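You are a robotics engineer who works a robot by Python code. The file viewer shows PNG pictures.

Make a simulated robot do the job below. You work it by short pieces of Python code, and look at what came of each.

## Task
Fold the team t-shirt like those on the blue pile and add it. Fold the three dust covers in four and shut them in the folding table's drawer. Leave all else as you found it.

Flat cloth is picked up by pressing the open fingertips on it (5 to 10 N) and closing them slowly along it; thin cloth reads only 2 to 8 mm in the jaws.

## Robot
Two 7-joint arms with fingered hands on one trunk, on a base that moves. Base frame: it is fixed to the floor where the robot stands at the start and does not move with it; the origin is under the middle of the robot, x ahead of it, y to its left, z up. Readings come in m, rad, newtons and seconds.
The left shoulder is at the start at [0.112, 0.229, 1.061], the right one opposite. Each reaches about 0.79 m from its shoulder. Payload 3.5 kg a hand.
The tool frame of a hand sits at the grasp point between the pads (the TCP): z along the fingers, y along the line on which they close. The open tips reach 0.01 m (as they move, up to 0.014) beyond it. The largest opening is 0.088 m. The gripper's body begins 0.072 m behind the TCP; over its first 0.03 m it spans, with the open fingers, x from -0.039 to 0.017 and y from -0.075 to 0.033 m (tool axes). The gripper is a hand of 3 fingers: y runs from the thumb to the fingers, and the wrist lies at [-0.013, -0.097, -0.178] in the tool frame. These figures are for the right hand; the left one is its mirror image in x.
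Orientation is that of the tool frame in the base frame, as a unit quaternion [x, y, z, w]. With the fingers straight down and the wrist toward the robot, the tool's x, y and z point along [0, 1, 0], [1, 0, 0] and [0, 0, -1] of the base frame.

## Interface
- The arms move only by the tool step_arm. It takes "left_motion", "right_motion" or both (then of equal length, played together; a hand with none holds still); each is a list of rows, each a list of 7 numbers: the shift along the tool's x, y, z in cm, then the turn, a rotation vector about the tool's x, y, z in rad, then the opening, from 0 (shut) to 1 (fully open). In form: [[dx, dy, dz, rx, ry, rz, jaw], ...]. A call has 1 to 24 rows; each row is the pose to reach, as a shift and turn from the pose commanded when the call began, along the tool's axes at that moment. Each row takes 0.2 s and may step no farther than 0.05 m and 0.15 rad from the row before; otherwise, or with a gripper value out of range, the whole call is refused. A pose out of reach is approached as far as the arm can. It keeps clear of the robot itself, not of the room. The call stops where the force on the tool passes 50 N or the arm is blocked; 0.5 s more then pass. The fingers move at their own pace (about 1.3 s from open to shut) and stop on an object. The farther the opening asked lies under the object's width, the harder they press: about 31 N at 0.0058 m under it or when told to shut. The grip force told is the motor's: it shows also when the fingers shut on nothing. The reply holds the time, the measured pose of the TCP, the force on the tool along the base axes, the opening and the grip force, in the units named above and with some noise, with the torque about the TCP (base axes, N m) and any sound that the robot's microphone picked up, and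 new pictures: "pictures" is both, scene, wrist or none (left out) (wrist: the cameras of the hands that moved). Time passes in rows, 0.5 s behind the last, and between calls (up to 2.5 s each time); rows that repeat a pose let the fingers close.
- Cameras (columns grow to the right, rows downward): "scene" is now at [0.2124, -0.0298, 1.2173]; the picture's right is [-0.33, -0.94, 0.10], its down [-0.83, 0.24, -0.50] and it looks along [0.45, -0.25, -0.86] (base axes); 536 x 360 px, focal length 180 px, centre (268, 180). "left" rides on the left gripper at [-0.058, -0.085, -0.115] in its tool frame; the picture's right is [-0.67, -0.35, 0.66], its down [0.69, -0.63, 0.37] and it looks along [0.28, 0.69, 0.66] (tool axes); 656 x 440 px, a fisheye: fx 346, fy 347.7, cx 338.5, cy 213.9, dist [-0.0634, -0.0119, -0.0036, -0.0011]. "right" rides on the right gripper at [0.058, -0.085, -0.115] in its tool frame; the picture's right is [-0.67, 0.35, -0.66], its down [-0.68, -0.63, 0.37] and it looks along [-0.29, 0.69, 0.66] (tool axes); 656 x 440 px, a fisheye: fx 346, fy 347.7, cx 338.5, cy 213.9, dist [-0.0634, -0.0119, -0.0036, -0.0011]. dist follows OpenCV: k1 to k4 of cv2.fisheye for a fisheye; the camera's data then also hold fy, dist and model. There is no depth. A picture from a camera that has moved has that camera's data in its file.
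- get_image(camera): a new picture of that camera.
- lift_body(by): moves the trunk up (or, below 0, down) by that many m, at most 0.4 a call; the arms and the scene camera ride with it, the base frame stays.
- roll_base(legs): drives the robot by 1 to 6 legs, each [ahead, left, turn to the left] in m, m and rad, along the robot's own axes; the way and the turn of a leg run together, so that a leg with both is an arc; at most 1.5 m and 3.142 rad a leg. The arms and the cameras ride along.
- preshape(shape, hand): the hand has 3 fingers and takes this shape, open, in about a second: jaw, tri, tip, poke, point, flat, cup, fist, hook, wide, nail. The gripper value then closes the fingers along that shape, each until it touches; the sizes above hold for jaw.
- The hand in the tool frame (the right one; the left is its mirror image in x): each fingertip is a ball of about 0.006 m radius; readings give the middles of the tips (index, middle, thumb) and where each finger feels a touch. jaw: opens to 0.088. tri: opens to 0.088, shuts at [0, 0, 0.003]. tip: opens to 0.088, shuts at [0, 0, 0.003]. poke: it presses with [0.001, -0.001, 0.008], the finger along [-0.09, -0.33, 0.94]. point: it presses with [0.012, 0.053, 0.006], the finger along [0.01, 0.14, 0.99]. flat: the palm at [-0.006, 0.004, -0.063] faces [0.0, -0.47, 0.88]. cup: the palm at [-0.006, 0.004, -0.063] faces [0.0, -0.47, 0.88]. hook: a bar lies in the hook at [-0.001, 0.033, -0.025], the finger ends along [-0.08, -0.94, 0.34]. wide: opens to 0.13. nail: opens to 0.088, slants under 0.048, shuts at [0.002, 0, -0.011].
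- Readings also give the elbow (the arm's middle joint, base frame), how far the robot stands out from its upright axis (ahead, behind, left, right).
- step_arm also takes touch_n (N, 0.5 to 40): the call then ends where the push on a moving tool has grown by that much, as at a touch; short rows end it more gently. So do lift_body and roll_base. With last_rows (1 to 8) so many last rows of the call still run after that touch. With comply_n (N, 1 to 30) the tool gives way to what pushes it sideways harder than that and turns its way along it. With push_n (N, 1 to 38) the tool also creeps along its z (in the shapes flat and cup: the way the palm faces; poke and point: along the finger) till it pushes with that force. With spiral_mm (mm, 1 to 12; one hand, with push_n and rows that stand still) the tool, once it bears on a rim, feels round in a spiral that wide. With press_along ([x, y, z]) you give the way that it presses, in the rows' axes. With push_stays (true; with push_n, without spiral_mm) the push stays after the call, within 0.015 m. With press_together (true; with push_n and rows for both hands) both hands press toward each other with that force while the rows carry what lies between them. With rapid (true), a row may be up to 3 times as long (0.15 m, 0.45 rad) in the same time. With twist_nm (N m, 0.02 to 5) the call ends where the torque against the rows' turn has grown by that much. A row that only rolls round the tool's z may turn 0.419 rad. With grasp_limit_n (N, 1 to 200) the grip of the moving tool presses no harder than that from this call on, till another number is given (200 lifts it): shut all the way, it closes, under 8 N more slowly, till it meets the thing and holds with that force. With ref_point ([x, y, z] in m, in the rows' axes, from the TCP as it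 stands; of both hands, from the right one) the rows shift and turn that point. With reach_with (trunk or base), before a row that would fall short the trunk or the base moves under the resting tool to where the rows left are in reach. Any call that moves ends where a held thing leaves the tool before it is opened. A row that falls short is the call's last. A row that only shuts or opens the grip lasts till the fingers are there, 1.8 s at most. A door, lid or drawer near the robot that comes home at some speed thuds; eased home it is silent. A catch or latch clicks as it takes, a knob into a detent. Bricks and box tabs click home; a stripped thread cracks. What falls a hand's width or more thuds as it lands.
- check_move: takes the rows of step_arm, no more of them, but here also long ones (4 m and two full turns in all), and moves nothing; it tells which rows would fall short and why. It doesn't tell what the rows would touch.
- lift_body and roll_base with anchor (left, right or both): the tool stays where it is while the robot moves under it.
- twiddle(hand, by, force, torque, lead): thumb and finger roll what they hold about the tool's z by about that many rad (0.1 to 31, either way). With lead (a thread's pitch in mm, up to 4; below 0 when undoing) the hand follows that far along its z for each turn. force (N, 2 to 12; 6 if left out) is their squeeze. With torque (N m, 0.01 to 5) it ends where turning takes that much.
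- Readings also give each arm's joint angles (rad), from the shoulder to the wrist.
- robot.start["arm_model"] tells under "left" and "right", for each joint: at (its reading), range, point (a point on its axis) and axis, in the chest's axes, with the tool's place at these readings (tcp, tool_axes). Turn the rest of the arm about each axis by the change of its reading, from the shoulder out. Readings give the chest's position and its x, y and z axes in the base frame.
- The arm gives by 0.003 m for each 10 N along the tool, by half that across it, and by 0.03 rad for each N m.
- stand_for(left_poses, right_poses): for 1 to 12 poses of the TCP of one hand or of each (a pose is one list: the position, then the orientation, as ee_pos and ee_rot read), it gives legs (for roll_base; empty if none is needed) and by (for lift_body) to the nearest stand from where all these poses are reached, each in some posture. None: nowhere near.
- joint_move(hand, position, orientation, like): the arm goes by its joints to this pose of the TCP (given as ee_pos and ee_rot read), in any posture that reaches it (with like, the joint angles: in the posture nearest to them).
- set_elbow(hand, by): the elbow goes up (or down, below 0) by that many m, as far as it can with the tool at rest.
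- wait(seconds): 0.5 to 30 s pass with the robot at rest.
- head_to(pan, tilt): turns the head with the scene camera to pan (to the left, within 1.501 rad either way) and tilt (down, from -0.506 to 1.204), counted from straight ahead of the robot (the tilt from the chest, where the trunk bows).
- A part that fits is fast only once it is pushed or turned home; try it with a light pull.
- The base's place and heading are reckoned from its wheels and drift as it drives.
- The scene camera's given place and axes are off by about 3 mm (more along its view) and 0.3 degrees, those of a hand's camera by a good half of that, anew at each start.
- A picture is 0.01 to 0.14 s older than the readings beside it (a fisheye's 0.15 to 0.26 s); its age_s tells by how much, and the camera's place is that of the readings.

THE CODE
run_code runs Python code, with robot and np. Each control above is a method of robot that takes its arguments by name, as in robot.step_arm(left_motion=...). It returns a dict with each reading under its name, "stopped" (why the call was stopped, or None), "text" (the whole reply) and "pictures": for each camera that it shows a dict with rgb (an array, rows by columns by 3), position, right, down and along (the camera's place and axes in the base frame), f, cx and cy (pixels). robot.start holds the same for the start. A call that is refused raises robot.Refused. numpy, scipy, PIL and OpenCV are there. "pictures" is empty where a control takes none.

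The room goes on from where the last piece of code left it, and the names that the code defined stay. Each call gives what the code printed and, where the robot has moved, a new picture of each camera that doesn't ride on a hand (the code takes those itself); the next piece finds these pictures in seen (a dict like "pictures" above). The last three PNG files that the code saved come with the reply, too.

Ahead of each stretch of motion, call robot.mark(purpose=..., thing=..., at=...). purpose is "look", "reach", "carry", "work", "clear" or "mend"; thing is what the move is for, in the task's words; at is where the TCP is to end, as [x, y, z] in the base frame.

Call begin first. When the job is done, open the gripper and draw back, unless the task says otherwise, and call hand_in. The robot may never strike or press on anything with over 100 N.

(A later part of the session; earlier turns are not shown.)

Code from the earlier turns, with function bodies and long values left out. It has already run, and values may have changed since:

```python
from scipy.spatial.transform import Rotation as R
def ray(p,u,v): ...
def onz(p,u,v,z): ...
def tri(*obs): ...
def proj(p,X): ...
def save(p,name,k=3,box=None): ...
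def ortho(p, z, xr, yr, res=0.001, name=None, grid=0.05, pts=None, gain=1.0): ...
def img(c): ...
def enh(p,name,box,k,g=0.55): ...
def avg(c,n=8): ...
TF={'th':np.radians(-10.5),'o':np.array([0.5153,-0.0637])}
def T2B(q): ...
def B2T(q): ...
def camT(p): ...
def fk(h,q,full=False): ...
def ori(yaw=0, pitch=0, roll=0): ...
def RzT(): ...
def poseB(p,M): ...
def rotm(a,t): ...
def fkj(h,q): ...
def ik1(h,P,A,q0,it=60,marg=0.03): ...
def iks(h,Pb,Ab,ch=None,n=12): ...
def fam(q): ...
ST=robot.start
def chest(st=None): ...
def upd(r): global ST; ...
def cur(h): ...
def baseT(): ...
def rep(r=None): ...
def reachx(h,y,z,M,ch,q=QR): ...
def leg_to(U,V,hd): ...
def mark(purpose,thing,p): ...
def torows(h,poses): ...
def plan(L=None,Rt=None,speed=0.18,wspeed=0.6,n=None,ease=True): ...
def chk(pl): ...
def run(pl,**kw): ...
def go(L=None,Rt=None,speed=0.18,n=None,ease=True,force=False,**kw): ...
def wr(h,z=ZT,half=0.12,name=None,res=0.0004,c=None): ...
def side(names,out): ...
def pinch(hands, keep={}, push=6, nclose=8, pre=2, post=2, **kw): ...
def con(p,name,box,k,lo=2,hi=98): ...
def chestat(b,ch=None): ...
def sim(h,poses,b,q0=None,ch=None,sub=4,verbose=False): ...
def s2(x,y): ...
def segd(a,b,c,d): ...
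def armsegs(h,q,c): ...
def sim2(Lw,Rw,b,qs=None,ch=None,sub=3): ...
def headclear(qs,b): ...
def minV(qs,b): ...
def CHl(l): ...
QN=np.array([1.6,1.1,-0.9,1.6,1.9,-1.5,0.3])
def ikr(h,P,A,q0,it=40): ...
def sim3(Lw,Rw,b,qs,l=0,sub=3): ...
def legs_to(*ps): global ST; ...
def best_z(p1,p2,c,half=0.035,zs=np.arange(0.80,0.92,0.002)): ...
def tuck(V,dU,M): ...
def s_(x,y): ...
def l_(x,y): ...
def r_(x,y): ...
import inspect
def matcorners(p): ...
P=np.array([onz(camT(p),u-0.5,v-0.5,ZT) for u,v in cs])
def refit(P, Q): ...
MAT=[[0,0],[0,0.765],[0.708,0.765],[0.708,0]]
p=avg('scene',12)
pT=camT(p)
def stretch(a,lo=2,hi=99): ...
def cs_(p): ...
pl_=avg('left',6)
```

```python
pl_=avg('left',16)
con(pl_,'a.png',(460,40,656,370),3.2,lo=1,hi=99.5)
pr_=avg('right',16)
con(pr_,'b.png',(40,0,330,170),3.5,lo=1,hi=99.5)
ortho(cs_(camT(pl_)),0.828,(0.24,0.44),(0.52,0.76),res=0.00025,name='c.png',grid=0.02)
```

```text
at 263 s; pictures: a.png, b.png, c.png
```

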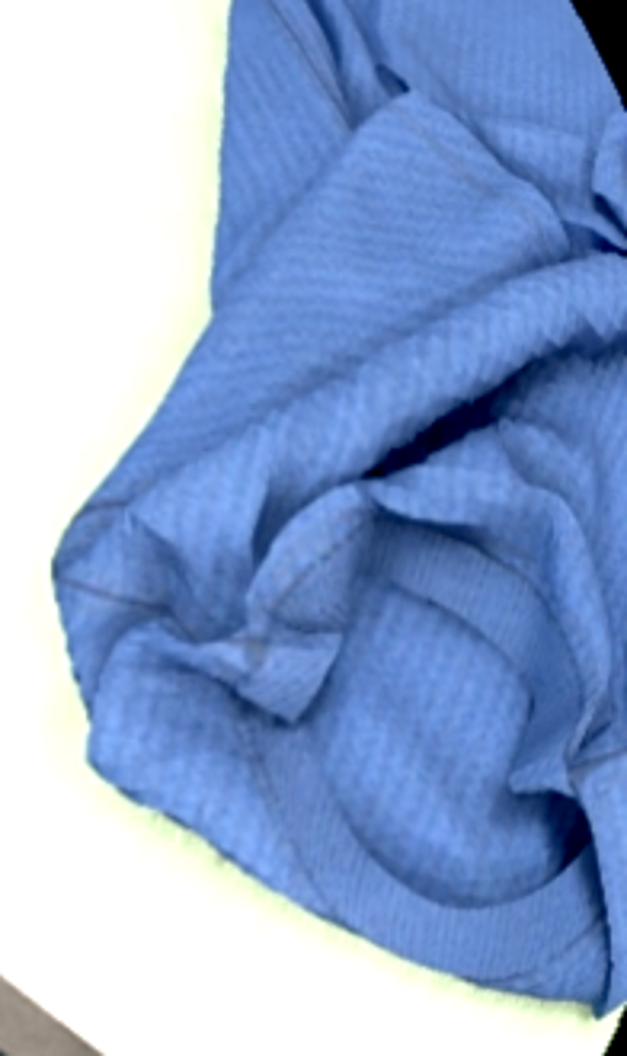

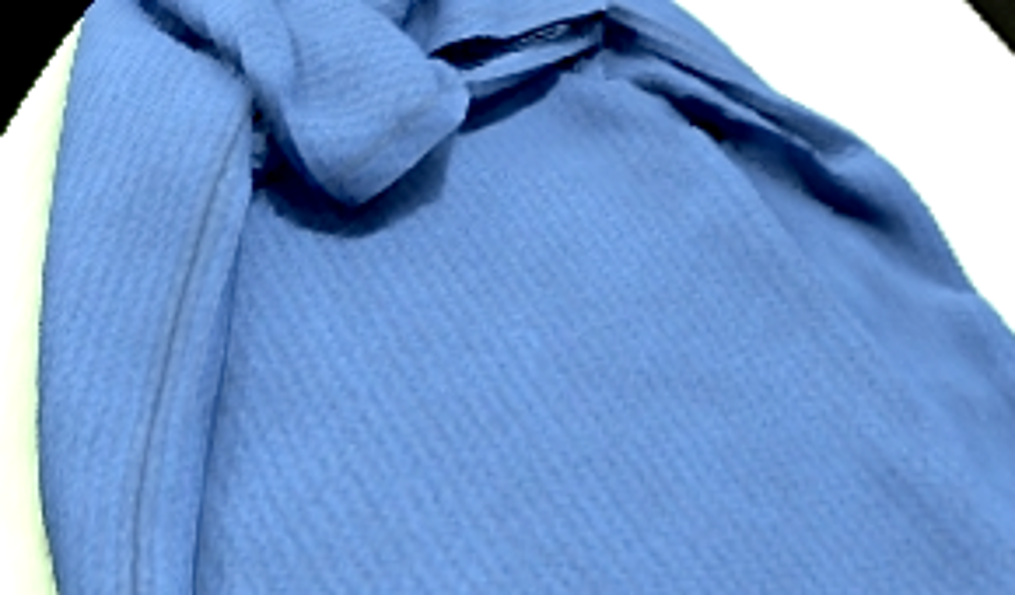

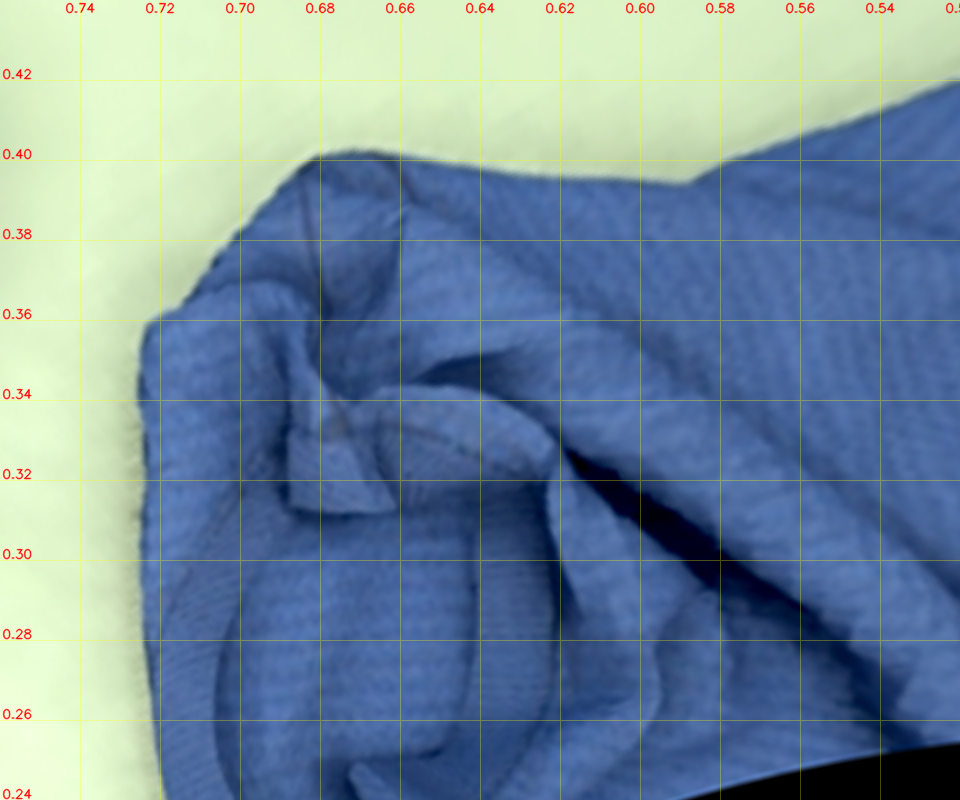

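```python
for b in [(-0.275,0.42,40),(-0.275,0.47,40),(-0.275,0.42,50),(-0.275,0.47,50),(-0.27,0.48,30),(-0.275,0.40,60)]:
  for l in (0.0,0.08):
        Rw=[([0.392,0.672,0.815],ori(85,0,0)),([0.47,0.56,1.12],ori(70,15,0)),([0.515,0.775,0.83],ori(50,10,0))]
        Lw=[([0.225,0.60,0.83],ori(10,0,0)),([0.13,0.56,1.12],ori(0,5,0)),([0.115,0.765,0.83],ori(10,0,0))]
        o,q=sim3(Lw,Rw,b,{'left':QN.copy(),'right':QN.copy()},l)
        print(b,l,o,q['left'].round(1),q['right'].round(1))
```

```text
(-0.275, 0.42, 40) 0.0 {'err': 0.009, 'clear': 0.052, 'el': 0.98, 'head': 0.048, 'minV': 0.2} [ 1.5  0.8 -1.1  2.   1.3 -1.5  1.4] [ 1.7  0.5 -1.   0.3  1.6 -0.8  0.1]
(-0.275, 0.42, 40) 0.08 {'err': 0.12, 'clear': 0.052, 'el': 1.02, 'head': 0.123, 'minV': 0.2} [ 1.1  0.6 -1.1  1.7  1.1 -1.3  1.2] [ 1.3  0.5 -1.4  0.5  1.8 -0.5  0.1]
(-0.275, 0.47, 40) 0.0 {'err': 0.0, 'clear': 0.052, 'el': 0.98, 'head': 0.027, 'minV': 0.21} [ 1.5  0.7 -1.2  2.   1.3 -1.6  1.6] [ 1.5  0.8 -0.9  0.7  1.5 -0.9  0.3]
(-0.275, 0.47, 40) 0.08 {'err': 0.078, 'clear': 0.052, 'el': 1.01, 'head': 0.103, 'minV': 0.2} [ 1.2  0.5 -1.2  1.8  1.  -1.4  1.4] [ 1.3  0.4 -1.1  0.1  2.  -0.6 -0.4]
(-0.275, 0.42, 50) 0.0 {'err': 0.0, 'clear': 0.053, 'el': 0.97, 'head': 0.042, 'minV': 0.19} [ 1.5  0.5 -1.1  1.8  1.3 -1.5  1.3] [ 1.4  0.9 -0.9  0.8  1.4 -0.9  0.4]
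(-0.275, 0.42, 50) 0.08 {'err': 0.063, 'clear': 0.053, 'el': 1.01, 'head': 0.118, 'minV': 0.18} [ 1.2  0.4 -1.2  1.5  1.1 -1.2  1. ] [ 1.3  0.5 -1.1  0.1  2.  -0.6 -0.3]
(-0.275, 0.47, 50) 0.0 {'err': 0.0, 'clear': 0.053, 'el': 0.98, 'head': 0.019, 'minV': 0.2} [ 1.6  0.5 -1.2  1.8  1.3 -1.6  1.5] [ 1.3  1.1 -0.9  1.1  1.5 -0.9  0.5]
(-0.275, 0.47, 50) 0.08 {'err': 0.007, 'clear': 0.052, 'el': 1.02, 'head': 0.096, 'minV': 0.19} [ 1.3  0.3 -1.2  1.6  1.1 -1.3  1.2] [ 1.3  0.6 -1.1  0.2  1.9 -0.6 -0.3]
(-0.27, 0.48, 30) 0.0 {'err': 0.013, 'clear': 0.052, 'el': 0.97, 'head': 0.023, 'minV': 0.22} [ 1.5  0.9 -1.2  2.2  1.3 -1.7  1.8] [ 1.7  0.4 -1.   0.3  1.6 -0.8  0. ]
(-0.27, 0.48, 30) 0.08 {'err': 0.126, 'clear': 0.052, 'el': 1.02, 'head': 0.096, 'minV': 0.23} [ 1.1  0.8 -1.2  2.   1.  -1.5  1.6] [ 1.4  0.2 -1.1  0.1  2.  -0.6 -0.4]
(-0.275, 0.4, 60) 0.0 {'err': 0.0, 'clear': 0.053, 'el': 0.97, 'head': 0.038, 'minV': 0.19} [ 1.6  0.3 -1.1  1.5  1.3 -1.4  1.1] [ 1.3  1.2 -1.   1.   1.5 -0.8  0.5]
(-0.275, 0.4, 60) 0.08 {'err': 0.014, 'clear': 0.062, 'el': 1.02, 'head': 0.115, 'minV': 0.17} [ 1.3  0.2 -1.2  1.2  1.2 -1.1  0.8] [ 1.2  0.8 -1.   0.3  1.8 -0.6 -0.1]
at 263 s; pictures: none, as the robot has not moved
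```

```python
def rel(p,M,bf):
    # pose which, with the base where it is now, rides to (p,M) when base goes to bf
    b=baseT();Rz=R.from_euler('z',b[2]-bf[2],degrees=True).as_matrix()
    return Rz@(np.array(p,float)-[bf[0],bf[1],0])+[b[0],b[1],0],Rz@M
bf=(-0.277,0.45,48)
mark('mend','team t-shirt',[0.385,0.655,0.91])
pr,Mr=rel([0.385,0.655,0.98],ori(85,0,0),bf);print(pr)
r=go([([0.21,0.66,0.98],ori(0,0,0),0.5)],[(pr,Mr,0.5)],speed=0.22)
r=upd(robot.roll_base(legs=legs_to(bf),anchor='left'));rep(r)
r=upd(robot.lift_body(by=-0.07));rep(r)
r=upd(robot.head_to(pan=-0.6,tilt=0.75))
wr('left',0.84,0.12,'l.png',c=(0.23,0.60));wr('right',0.828,0.12,'r.png',c=(0.38,0.66))
```

```text
[0.266  0.0624 0.98  ]
t 273.4 stopped: None | base [-0.276  0.448 47.473]
  left [0.212  0.6576 0.9795] yaw -1 z [-0.01  0.   -1.  ] F [1.1, 0.3, 0.6] open 0.043 grip 0.0 q [ 1.49 -0.03 -0.84  1.23  1.25 -1.61  0.98] el [-0.14  0.79  1.08]
  right [0.3899 0.6472 0.9783] yaw 84 z [-0. -0. -1.] F [0.4, -0.2, -0.5] open 0.0443 grip 0.0 q [ 1.45  1.4  -1.35  1.4   2.26 -0.98 -0.18] el [0.24 0.31 1.19]
t 274.8 stopped: None | base [-0.276  0.449 47.473]
  left [0.2123 0.6573 0.9119] yaw -1 z [-0.01  0.01 -1.  ] F [-0.2, -0.2, -1.4] open 0.043 grip 0.0 q [ 1.53 -0.03 -0.78  1.37  1.24 -1.78  1.09] el [-0.12  0.8   0.98]
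  right [0.3887 0.6479 0.9111] yaw 84 z [-0.01 -0.   -1.  ] F [0.9, 0.4, -0.4] open 0.0443 grip 0.0 q [ 1.13  1.43 -0.74  1.54  2.08 -1.22  0.04] el [0.26 0.29 1.07]
at 276 s; pictures: scene, l.png, r.png
```

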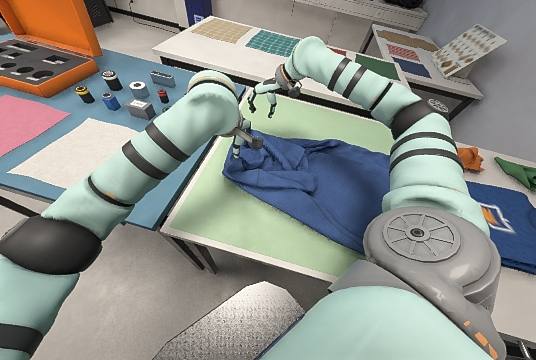

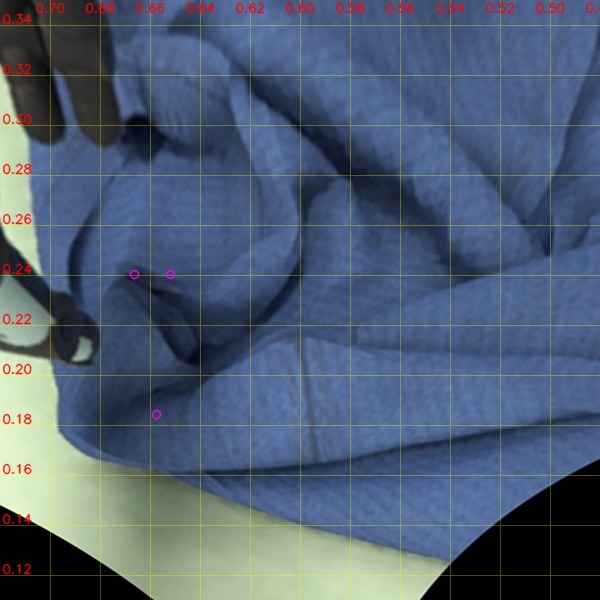

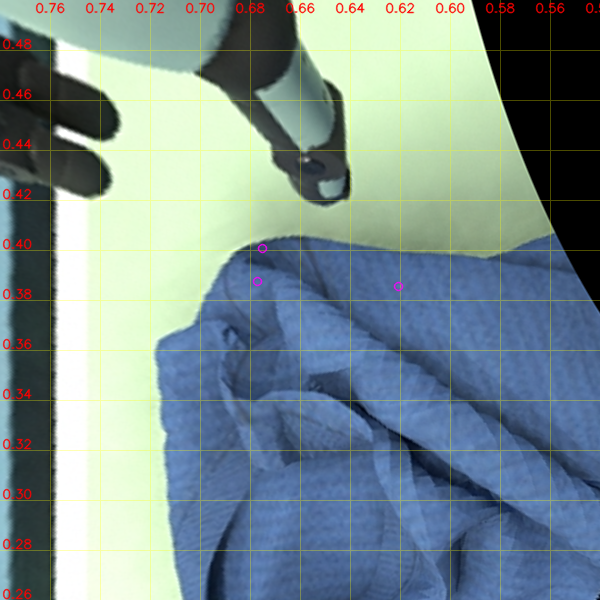

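```python
A=camT(avg('left',6));B=camT(avg('right',6))
con(A,'a.png',(200,0,656,440),2,lo=1,hi=99.5);con(B,'b.png',(0,0,456,440),2,lo=1,hi=99.5)
for c in [(0.21,0.60),(0.19,0.595),(0.39,0.675),(0.375,0.68)]:
    print(c,best_z(A,B,c,half=0.02),best_z(A,pT,c,half=0.025),best_z(B,camT(pl_),c,half=0.02))
```

```text
(0.21, 0.6) (0.888, 0.35) (0.838, 0.82) (0.8, 0.27)
(0.19, 0.595) (0.8, 0.38) (0.824, 0.83) (0.8, 0.0)
(0.39, 0.675) (0.9, 0.61) (0.82, 0.64) (0.828, 0.75)
(0.375, 0.68) (0.9, 0.7) (0.808, 0.24) (0.83, 0.78)
at 276 s; pictures: a.png, b.png
```

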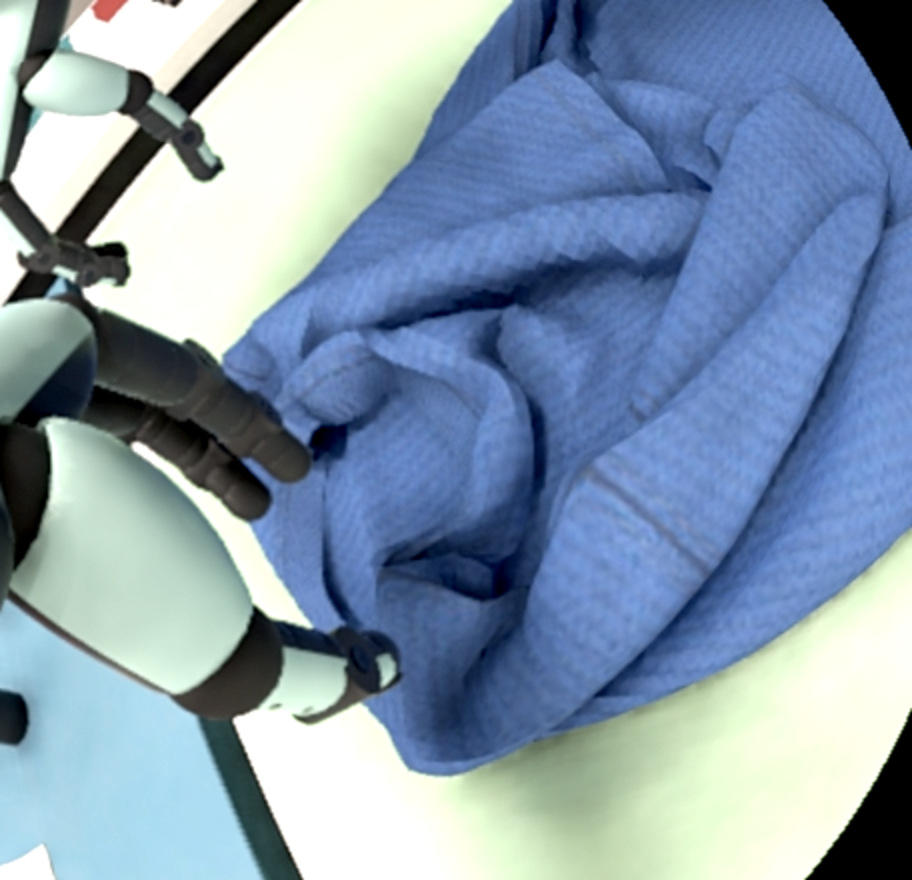

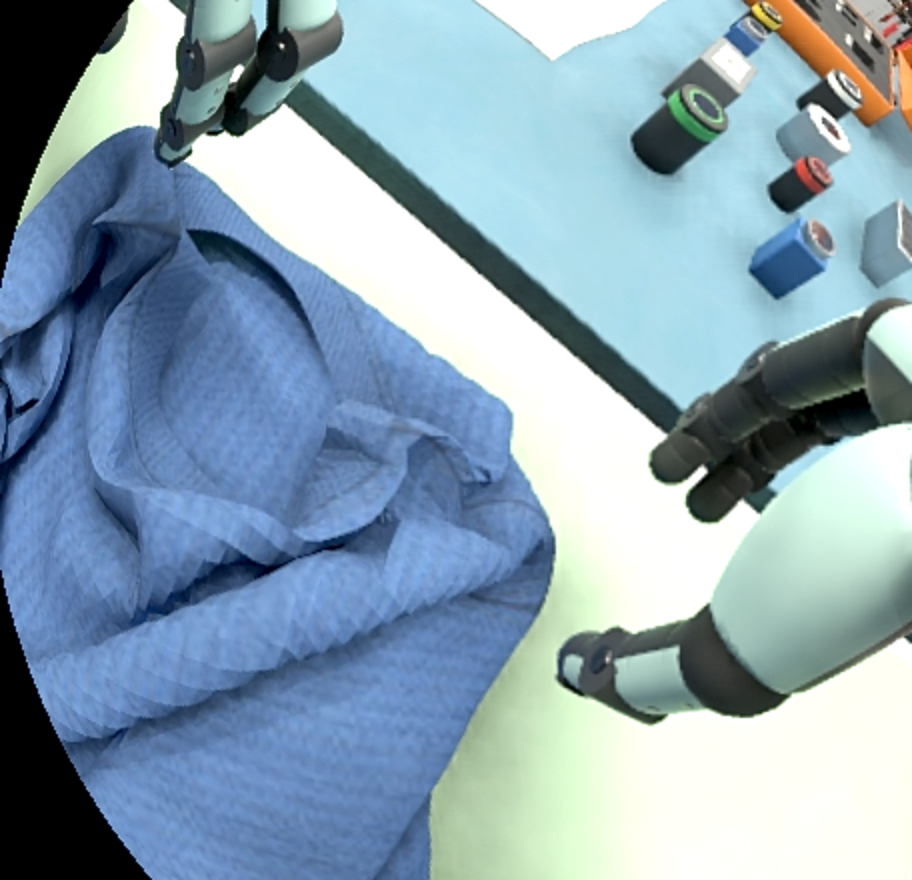

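```python
mark('reach','team t-shirt',[0.39,0.674,0.816])
r=go([([0.196,0.605,0.875],ori(0),0.47),([0.196,0.598,0.824],ori(0),0.47)],[([0.391,0.672,0.87],ori(88),0.47),([0.391,0.674,0.818],ori(88),0.47)],speed=0.12,touch_n=None) if False else go([([0.196,0.605,0.875],ori(0),0.47),([0.196,0.598,0.824],ori(0),0.47)],[([0.391,0.672,0.87],ori(88),0.47),([0.391,0.674,0.818],ori(88),0.47)],speed=0.12)
rep(r)
r=pinch(['left','right'],{},push=4,nclose=7,pre=3);rep(r)
A=img('left');B=img('right')
con(A,'a.png',(200,60,656,440),2,lo=1,hi=99.5);con(B,'b.png',(0,60,456,440),2,lo=1,hi=99.5)
```

```text
t 278.8 stopped: None | base [-0.276  0.448 47.473]
  left [0.1954 0.598  0.8222] yaw 0 z [ 0. -0. -1.] F [-0.2, 1.2, 1.0] open 0.0421 grip 0.1 q [ 1.53 -0.02 -1.15  1.4   1.13 -1.51  1.3 ] el [-0.12  0.8   0.97]
  right [0.3904 0.6756 0.8179] yaw 88 z [ 0.01 -0.   -1.  ] F [-0.1, 0.5, -0.1] open 0.0414 grip 0.1 q [ 1.04  1.24 -0.78  1.41  1.95 -1.09 -0.14] el [0.26 0.32 1.01]
  >> left joints allow a turn about the tool's z of: [1.396, -0.698]
  >> right joints allow a turn about the tool's z of: [2.269, -1.047]
t 286.0 stopped: None | base [-0.276  0.448 47.473]
  left [0.1955 0.5985 0.8111] yaw 0 z [ 0. -0. -1.] F [-0.2, -0.7, 4.4] open 0.0069 grip 31.2 q [ 1.51 -0.02 -1.17  1.39  1.1  -1.48  1.29] el [-0.12  0.8   0.97]
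  right [0.3911 0.6758 0.8096] yaw 88 z [ 0.01  0.   -1.  ] F [0.5, -0.2, 4.4] open 0.0053 grip 31.2 q [ 1.03  1.22 -0.77  1.4   1.94 -1.07 -0.16] el [0.26 0.32 1.01]
  >> right_touch: [[0.0097, 0.0078, 0.0087], -, -]
  >> left joints allow a turn about the tool's z of: [1.396, -0.698]
  >> right joints allow a turn about the tool's z of: [2.269, -1.047]
at 286 s; pictures: scene, a.png, b.png
```

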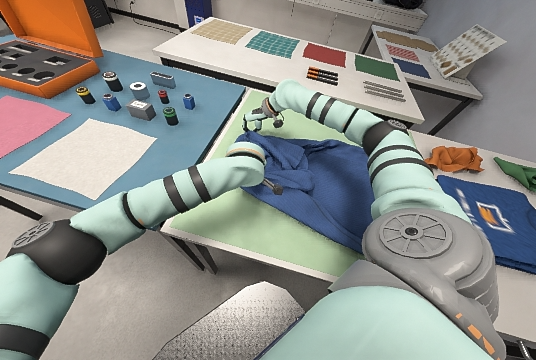

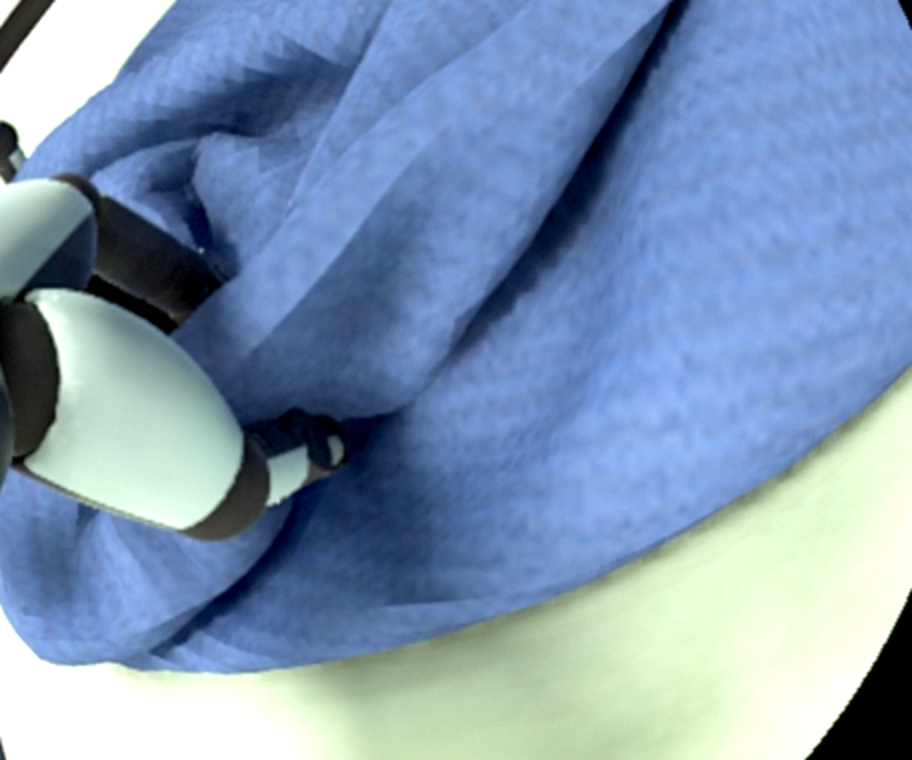

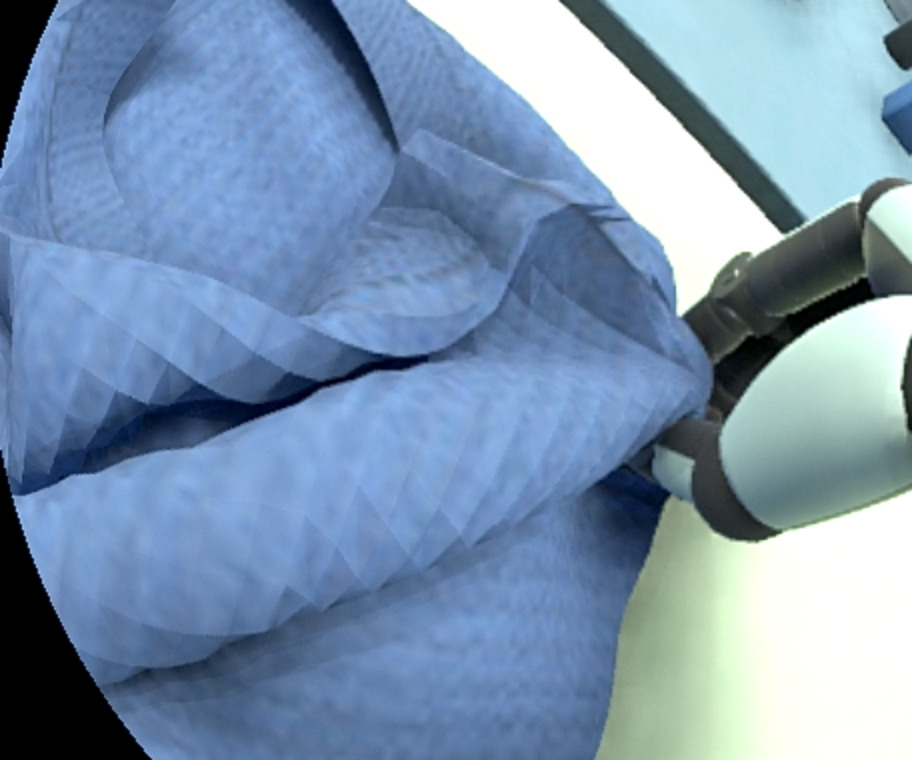

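```python
mark('mend','team t-shirt',[0.48,0.57,1.11])
r=go([([0.185,0.595,0.90],ori(0)),([0.135,0.56,1.11],ori(5,5))],[([0.41,0.65,0.90],ori(85)),([0.48,0.57,1.11],ori(70,15))],speed=0.16);rep(r)
A=img('left');B=img('right')
con(A,'a.png',(0,0,656,440),1.5,lo=1,hi=99.5);con(B,'b.png',(0,0,656,440),1.5,lo=1,hi=99.5)
save(img('scene'),'s.png',2)
```

```text
t 288.9 stopped: None | base [-0.276  0.448 47.473]
  left [0.1357 0.56   1.1092] yaw 4 z [ 0.08  0.01 -1.  ] F [0.5, -0.1, -0.8] open 0.0068 grip 31.2 q [ 2.16  0.15 -0.87  1.57  1.82 -1.97  1.74] el [-0.12  0.79  1.18]
  right [0.4813 0.5674 1.1061] yaw 70 z [ 0.08  0.24 -0.97] F [-1.0, -0.7, 0.0] open 0.0052 grip 31.4 q [ 1.29  1.6  -0.54  1.23  2.3  -1.41  0.02] el [0.25 0.26 1.13]
  >> left joints allow a turn about the tool's z of: [1.396, -0.175]
  >> right joints allow a turn about the tool's z of: [2.269, -0.698]
at 293 s; pictures: scene, a.png, b.png, s.png
```

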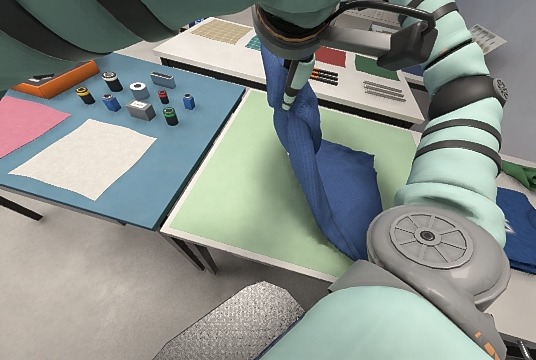

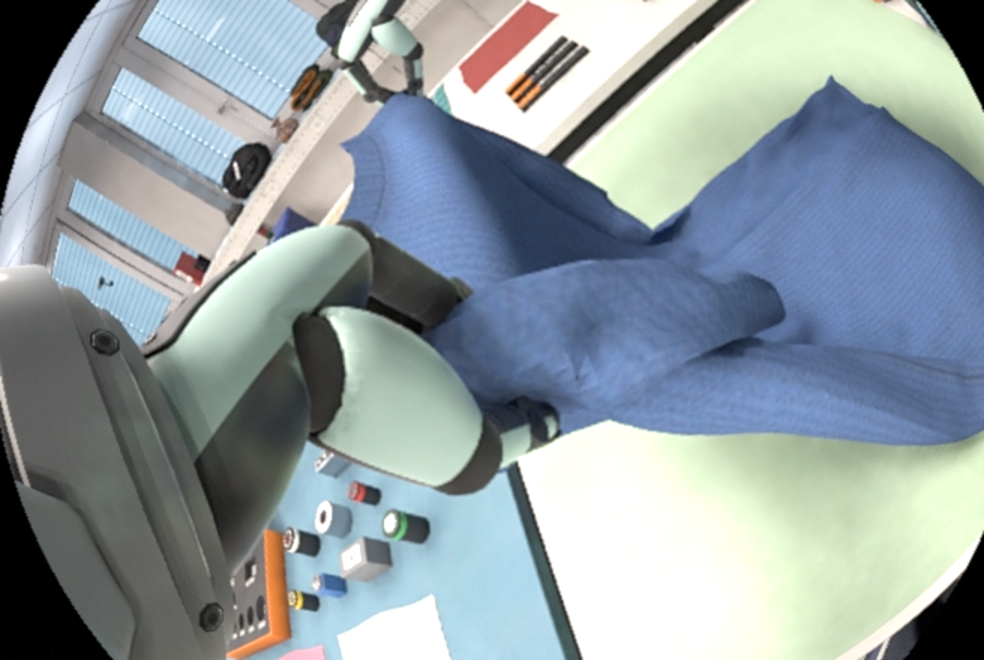

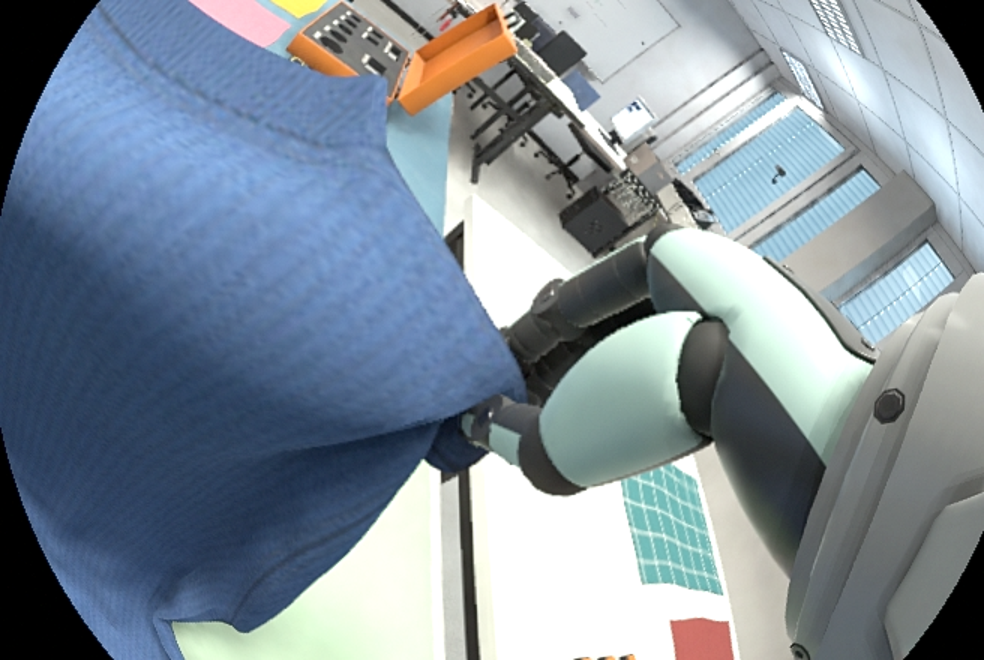

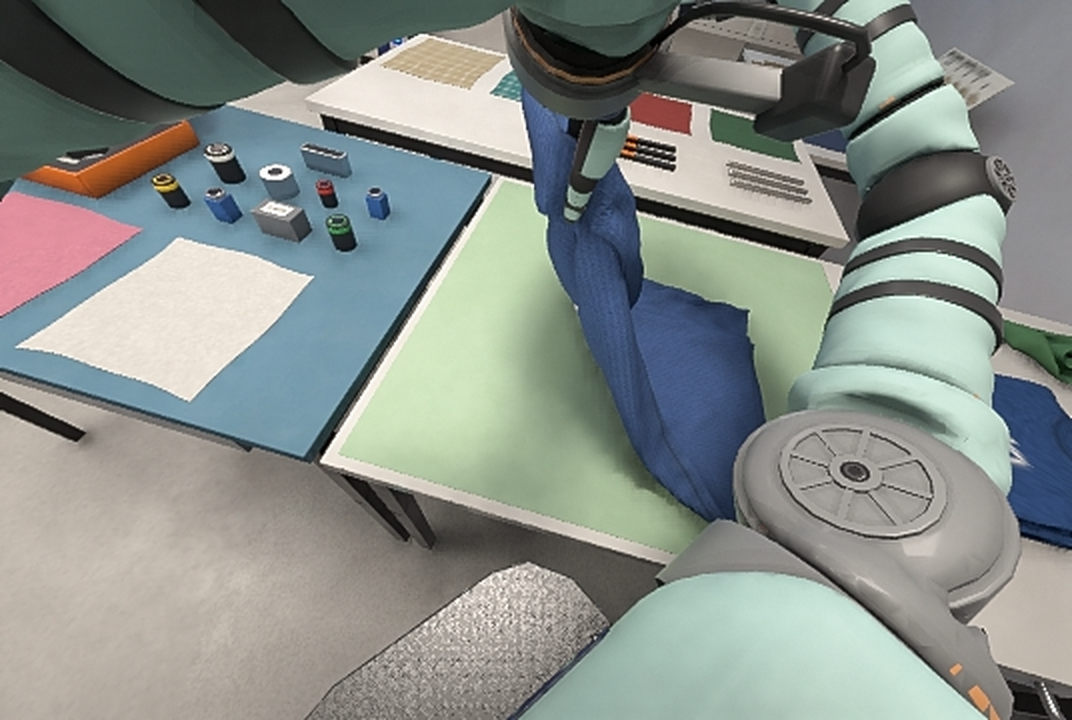

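```python
mark('mend','team t-shirt',[0.512,0.755,0.83])
r=go([([0.122,0.64,0.99],ori(5,0)),([0.122,0.715,0.875],ori(5,-5)),([0.122,0.745,0.832],ori(5,-5))],[([0.505,0.655,0.99],ori(65,10)),([0.512,0.728,0.875],ori(60,8)),([0.512,0.758,0.832],ori(60,8))],speed=0.14);rep(r)
A=img('left');B=img('right')
con(A,'a.png',(0,0,656,440),1.5,lo=1,hi=99.5);con(B,'b.png',(0,0,656,440),1.5,lo=1,hi=99.5)
p=img('scene');ortho(camT(p),0.81,(-0.05,0.75),(-0.1,0.9),res=0.001,name='o.png',gain=1.3)
```

```text
t 296.4 stopped: None | base [-0.276  0.448 47.473]
  left [0.1221 0.7443 0.8294] yaw 5 z [-0.08 -0.01 -1.  ] F [6.8, -1.3, -0.5] open 0.0063 grip 31.2 q [ 1.4   0.4  -1.06  1.74  1.32 -1.63  1.26] el [-0.2   0.9   0.97]
  right [0.5107 0.7613 0.8302] yaw 60 z [ 0.07  0.12 -0.99] F [-7.3, 2.8, 0.0] open 0.0053 grip 31.1 q [ 1.33  0.87 -0.79  0.69  1.66 -0.92 -0.02] el [0.25 0.45 1.01]
  >> left joints allow a turn about the tool's z of: [2.094, -1.396]
  >> right joints allow a turn about the tool's z of: [1.222, -0.175]
at 297 s; pictures: scene, a.png, b.png, o.png
```

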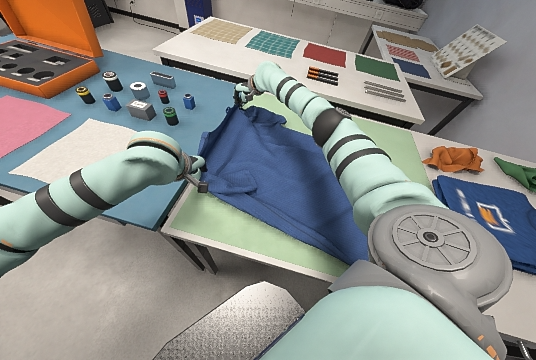

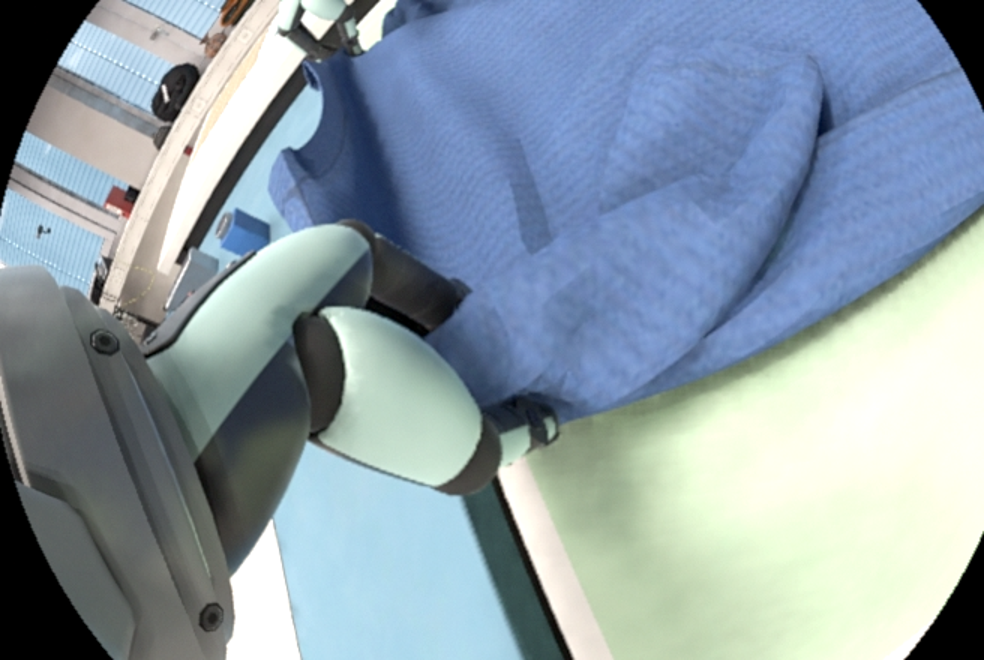

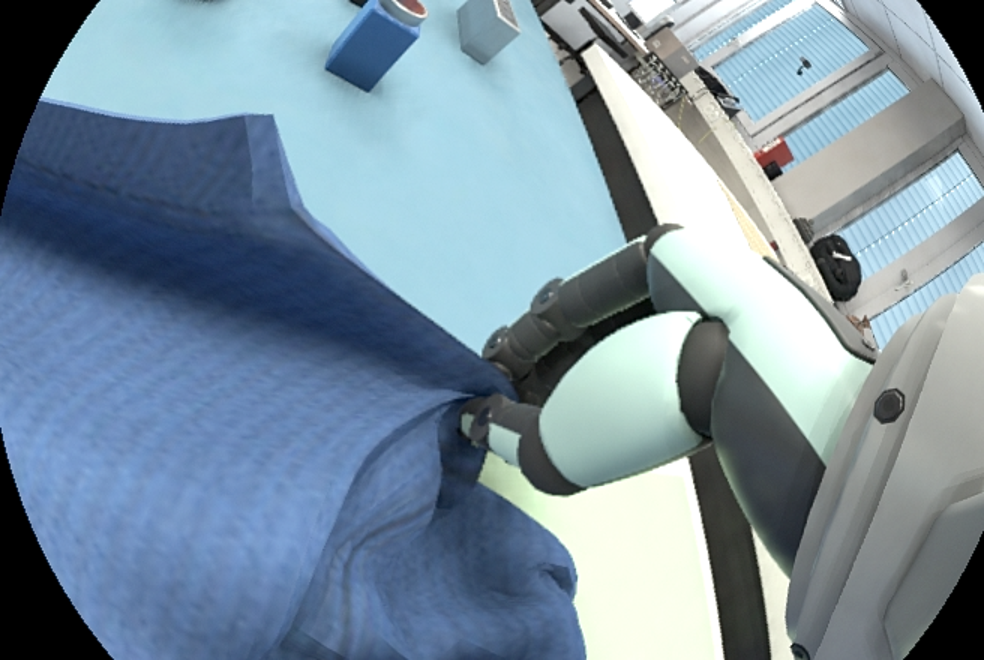

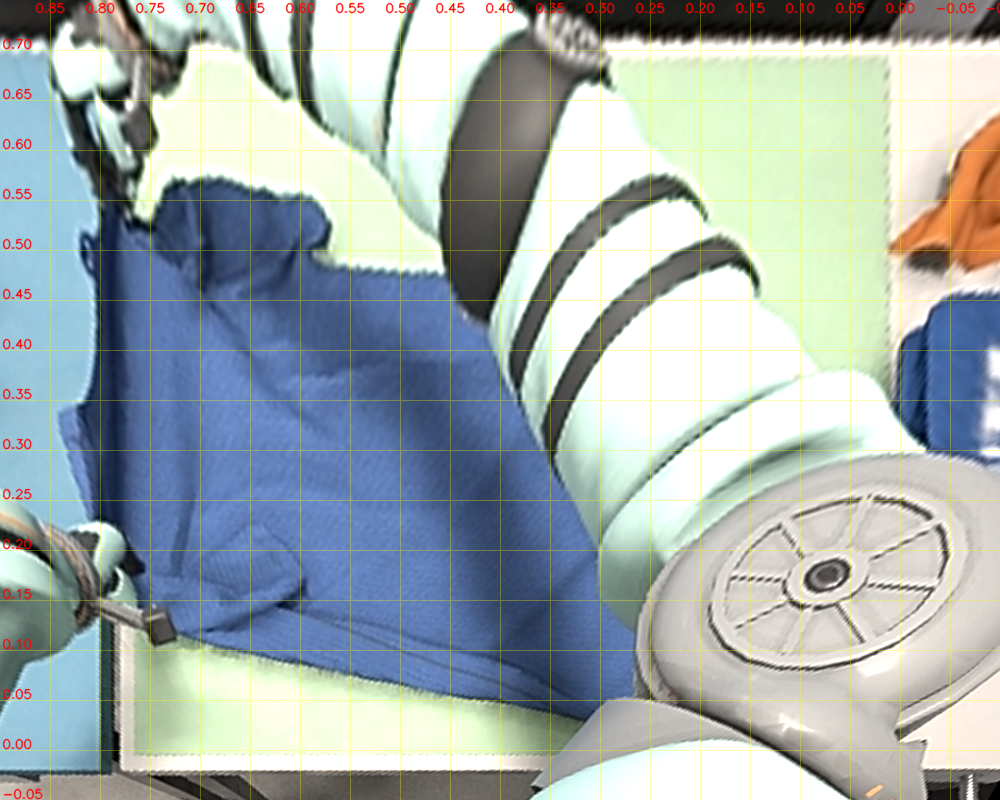

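```python
mark('clear','team t-shirt',[0.47,0.72,0.96])
pl=plan([([0.128,0.745,0.824],ori(5,-5,-5),0.0),([0.128,0.745,0.823],None,0.3),([0.126,0.745,0.828],None,0.6)],[([0.504,0.757,0.824],ori(60,4),0.0),([0.504,0.757,0.823],None,0.3),([0.506,0.757,0.828],None,0.6)],n=7,ease=False)
# even pace for the opening
pl={h:[(v[min(i+2,6)][0] if False else v[i][0],v[i][1],j) for i,j in enumerate([0,0,0.15,0.3,0.45,0.6,0.6])] for h,v in pl.items()}
r=run(pl)
r=go([([0.12,0.75,0.90],ori(5,0),0.6),([0.13,0.80,0.98],ori(15,0),0.5)],[([0.508,0.755,0.90],ori(60,8),0.6),([0.42,0.58,0.99],ori(55,0),0.5)],speed=0.2);rep(r)
p=avg('scene',4);save(p,'s.png',2)
ortho(camT(p),0.81,(-0.05,0.75),(-0.1,0.9),res=0.001,name='o.png',gain=1.3)
con(img('right'),'b.png',(0,0,656,440),1.5,lo=1,hi=99.5)
```

```text
t 303.2 stopped: None | base [-0.276  0.448 47.473]
  left [0.1279 0.7999 0.9798] yaw 15 z [ 0.    0.01 -1.  ] F [1.0, 0.0, 0.7] open 0.0438 grip 0.0 q [ 1.67  0.55 -0.91  1.73  1.6  -1.82  1.43] el [-0.2   0.93  1.06]
  right [0.42   0.577  0.9862] yaw 55 z [ 0. -0. -1.] F [0.2, 0.2, -0.7] open 0.0443 grip 0.0 q [ 1.2   1.7  -0.77  1.68  1.96 -1.24  0.59] el [0.24 0.24 1.13]
  >> left joints allow a turn about the tool's z of: [2.094, -1.571]
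  >> right joints allow a turn about the tool's z of: [1.745, -1.396]
at 303 s; pictures: scene, s.png, o.png, b.png
```

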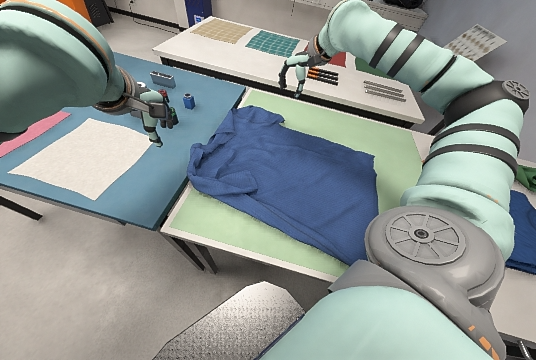

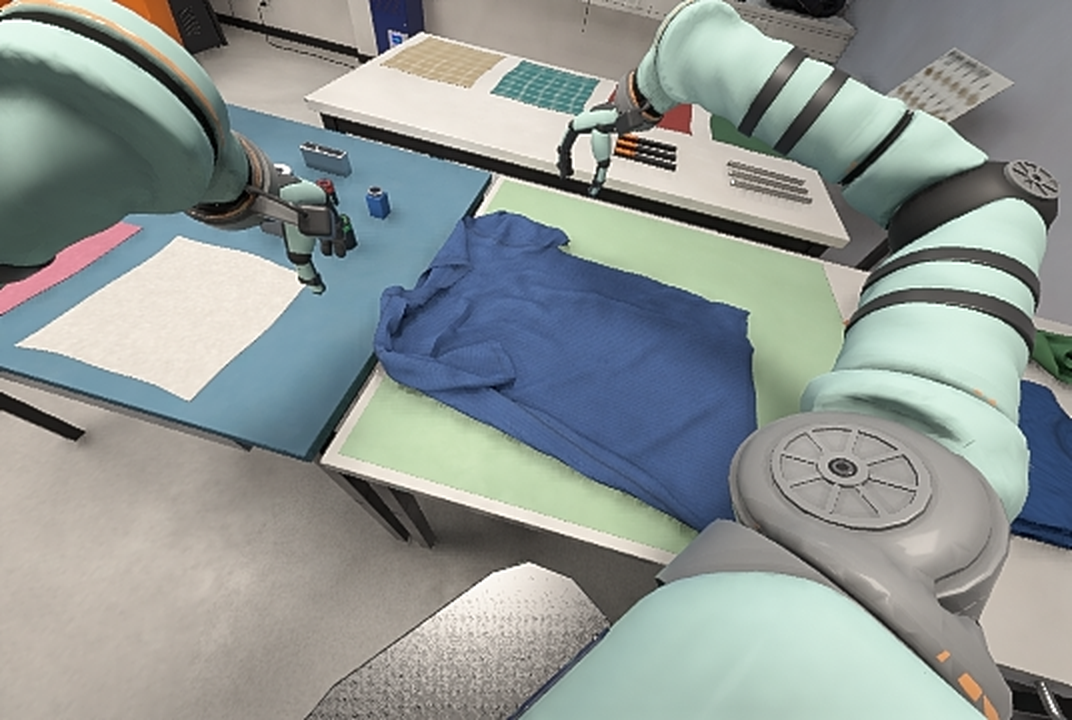

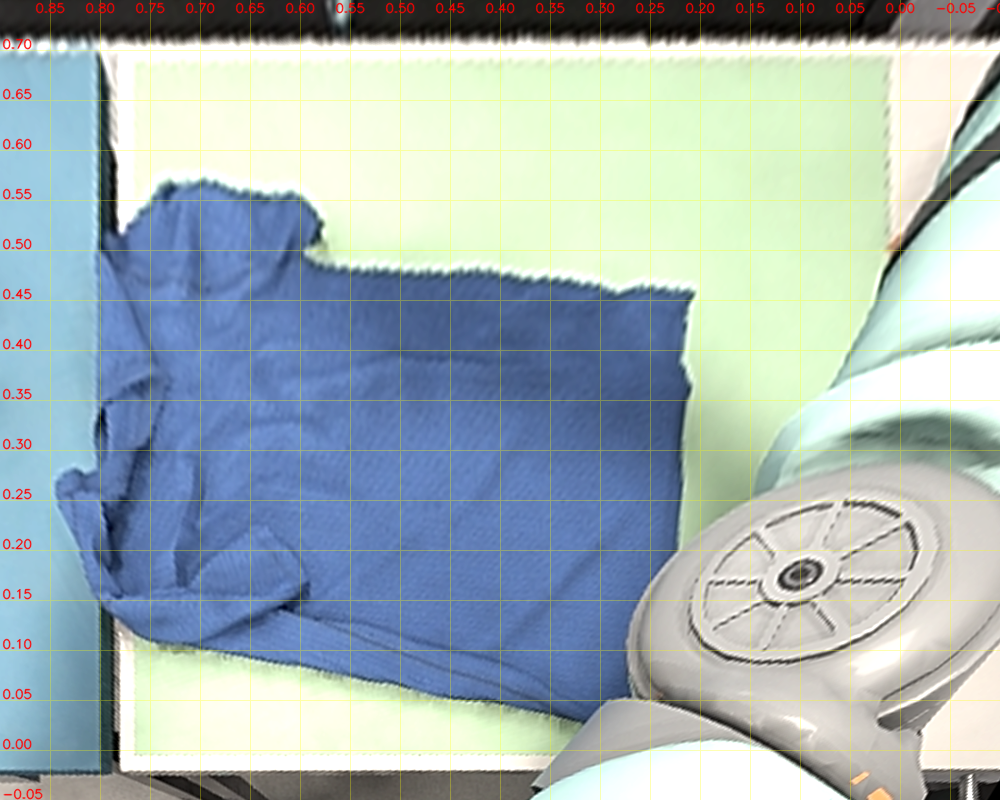

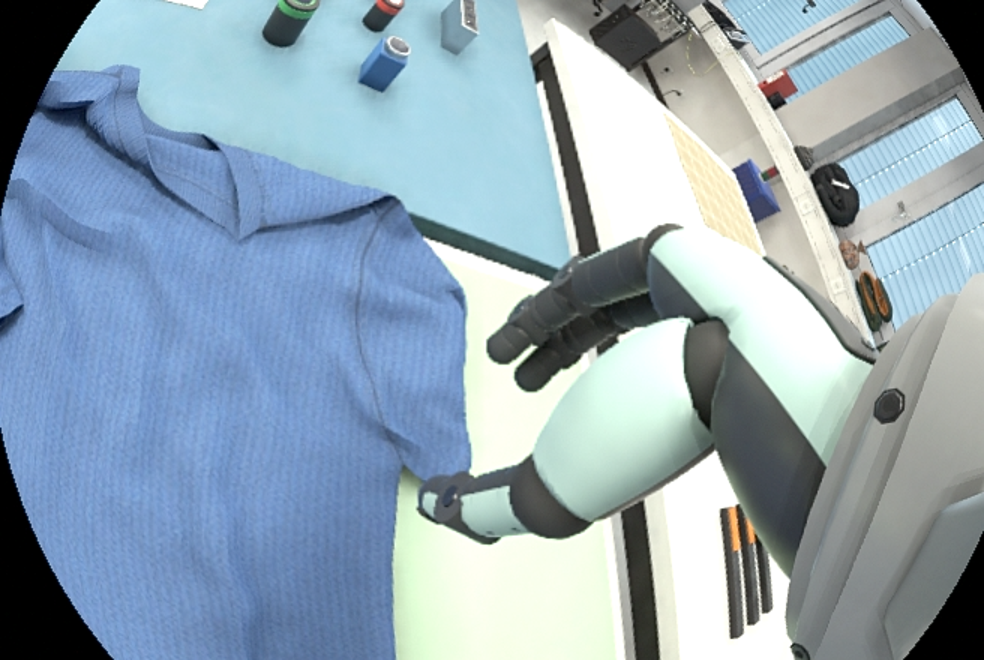

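```python
S=camT(avg('scene',6));B=camT(avg('right',6));A=camT(avg('left',6))
ortho(cs_(B),0.815,(0.15,0.60),(0.55,1.0),res=0.0005,name='a.png')
save(A,'l.png',1.5)
# blue table height: bottle bases, cloth corner
print(tri((S,378/2,217/2),(B,378/1.5,88/1.5)),'blue bottle foot')
print(tri((S,377/2,190/2),(B,396/1.5,47/1.5)),'blue bottle top')
print(tri((S,465/2,265/2),(B,243/1.5,237/1.5)),'far neck point')
print(tri((S,388/2,289/2),(B,135/1.5,68/1.5)),'near neck point')
print(tri((S,467/2,215/2),(B,393/1.5,195/1.5)),'far shoulder')
print(onz(S,180/2,237/2,0.8),onz(pT,131/1,191,0.8))
print(tri((S,180/2,237/2),(pT,55,193)))
print(tri((S,190/2,400/2),(pT,100,267)))
```

```text
(array([0.4855, 0.9806, 0.772 ]), [0.0013, 0.0013]) blue bottle foot
(array([0.4615, 0.9509, 0.8504]), [0.0005, 0.0005]) blue bottle top
(array([0.3777, 0.7417, 0.8003]), [0.006, 0.006]) far neck point
(array([0.2438, 0.8219, 0.8376]), [0.0008, 0.0008]) near neck point
(array([0.473 , 0.7769, 0.8422]), [0.0005, 0.0005]) far shoulder
[0.2612 1.2127 0.8   ] [0.2573 0.9777 0.8   ]
(array([0.2968, 1.2881, 0.7597]), [0.0106, 0.0106])
(array([0.0105, 0.9812, 0.7919]), [0.0014, 0.0014])
at 303 s; pictures: a.png, l.png
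```

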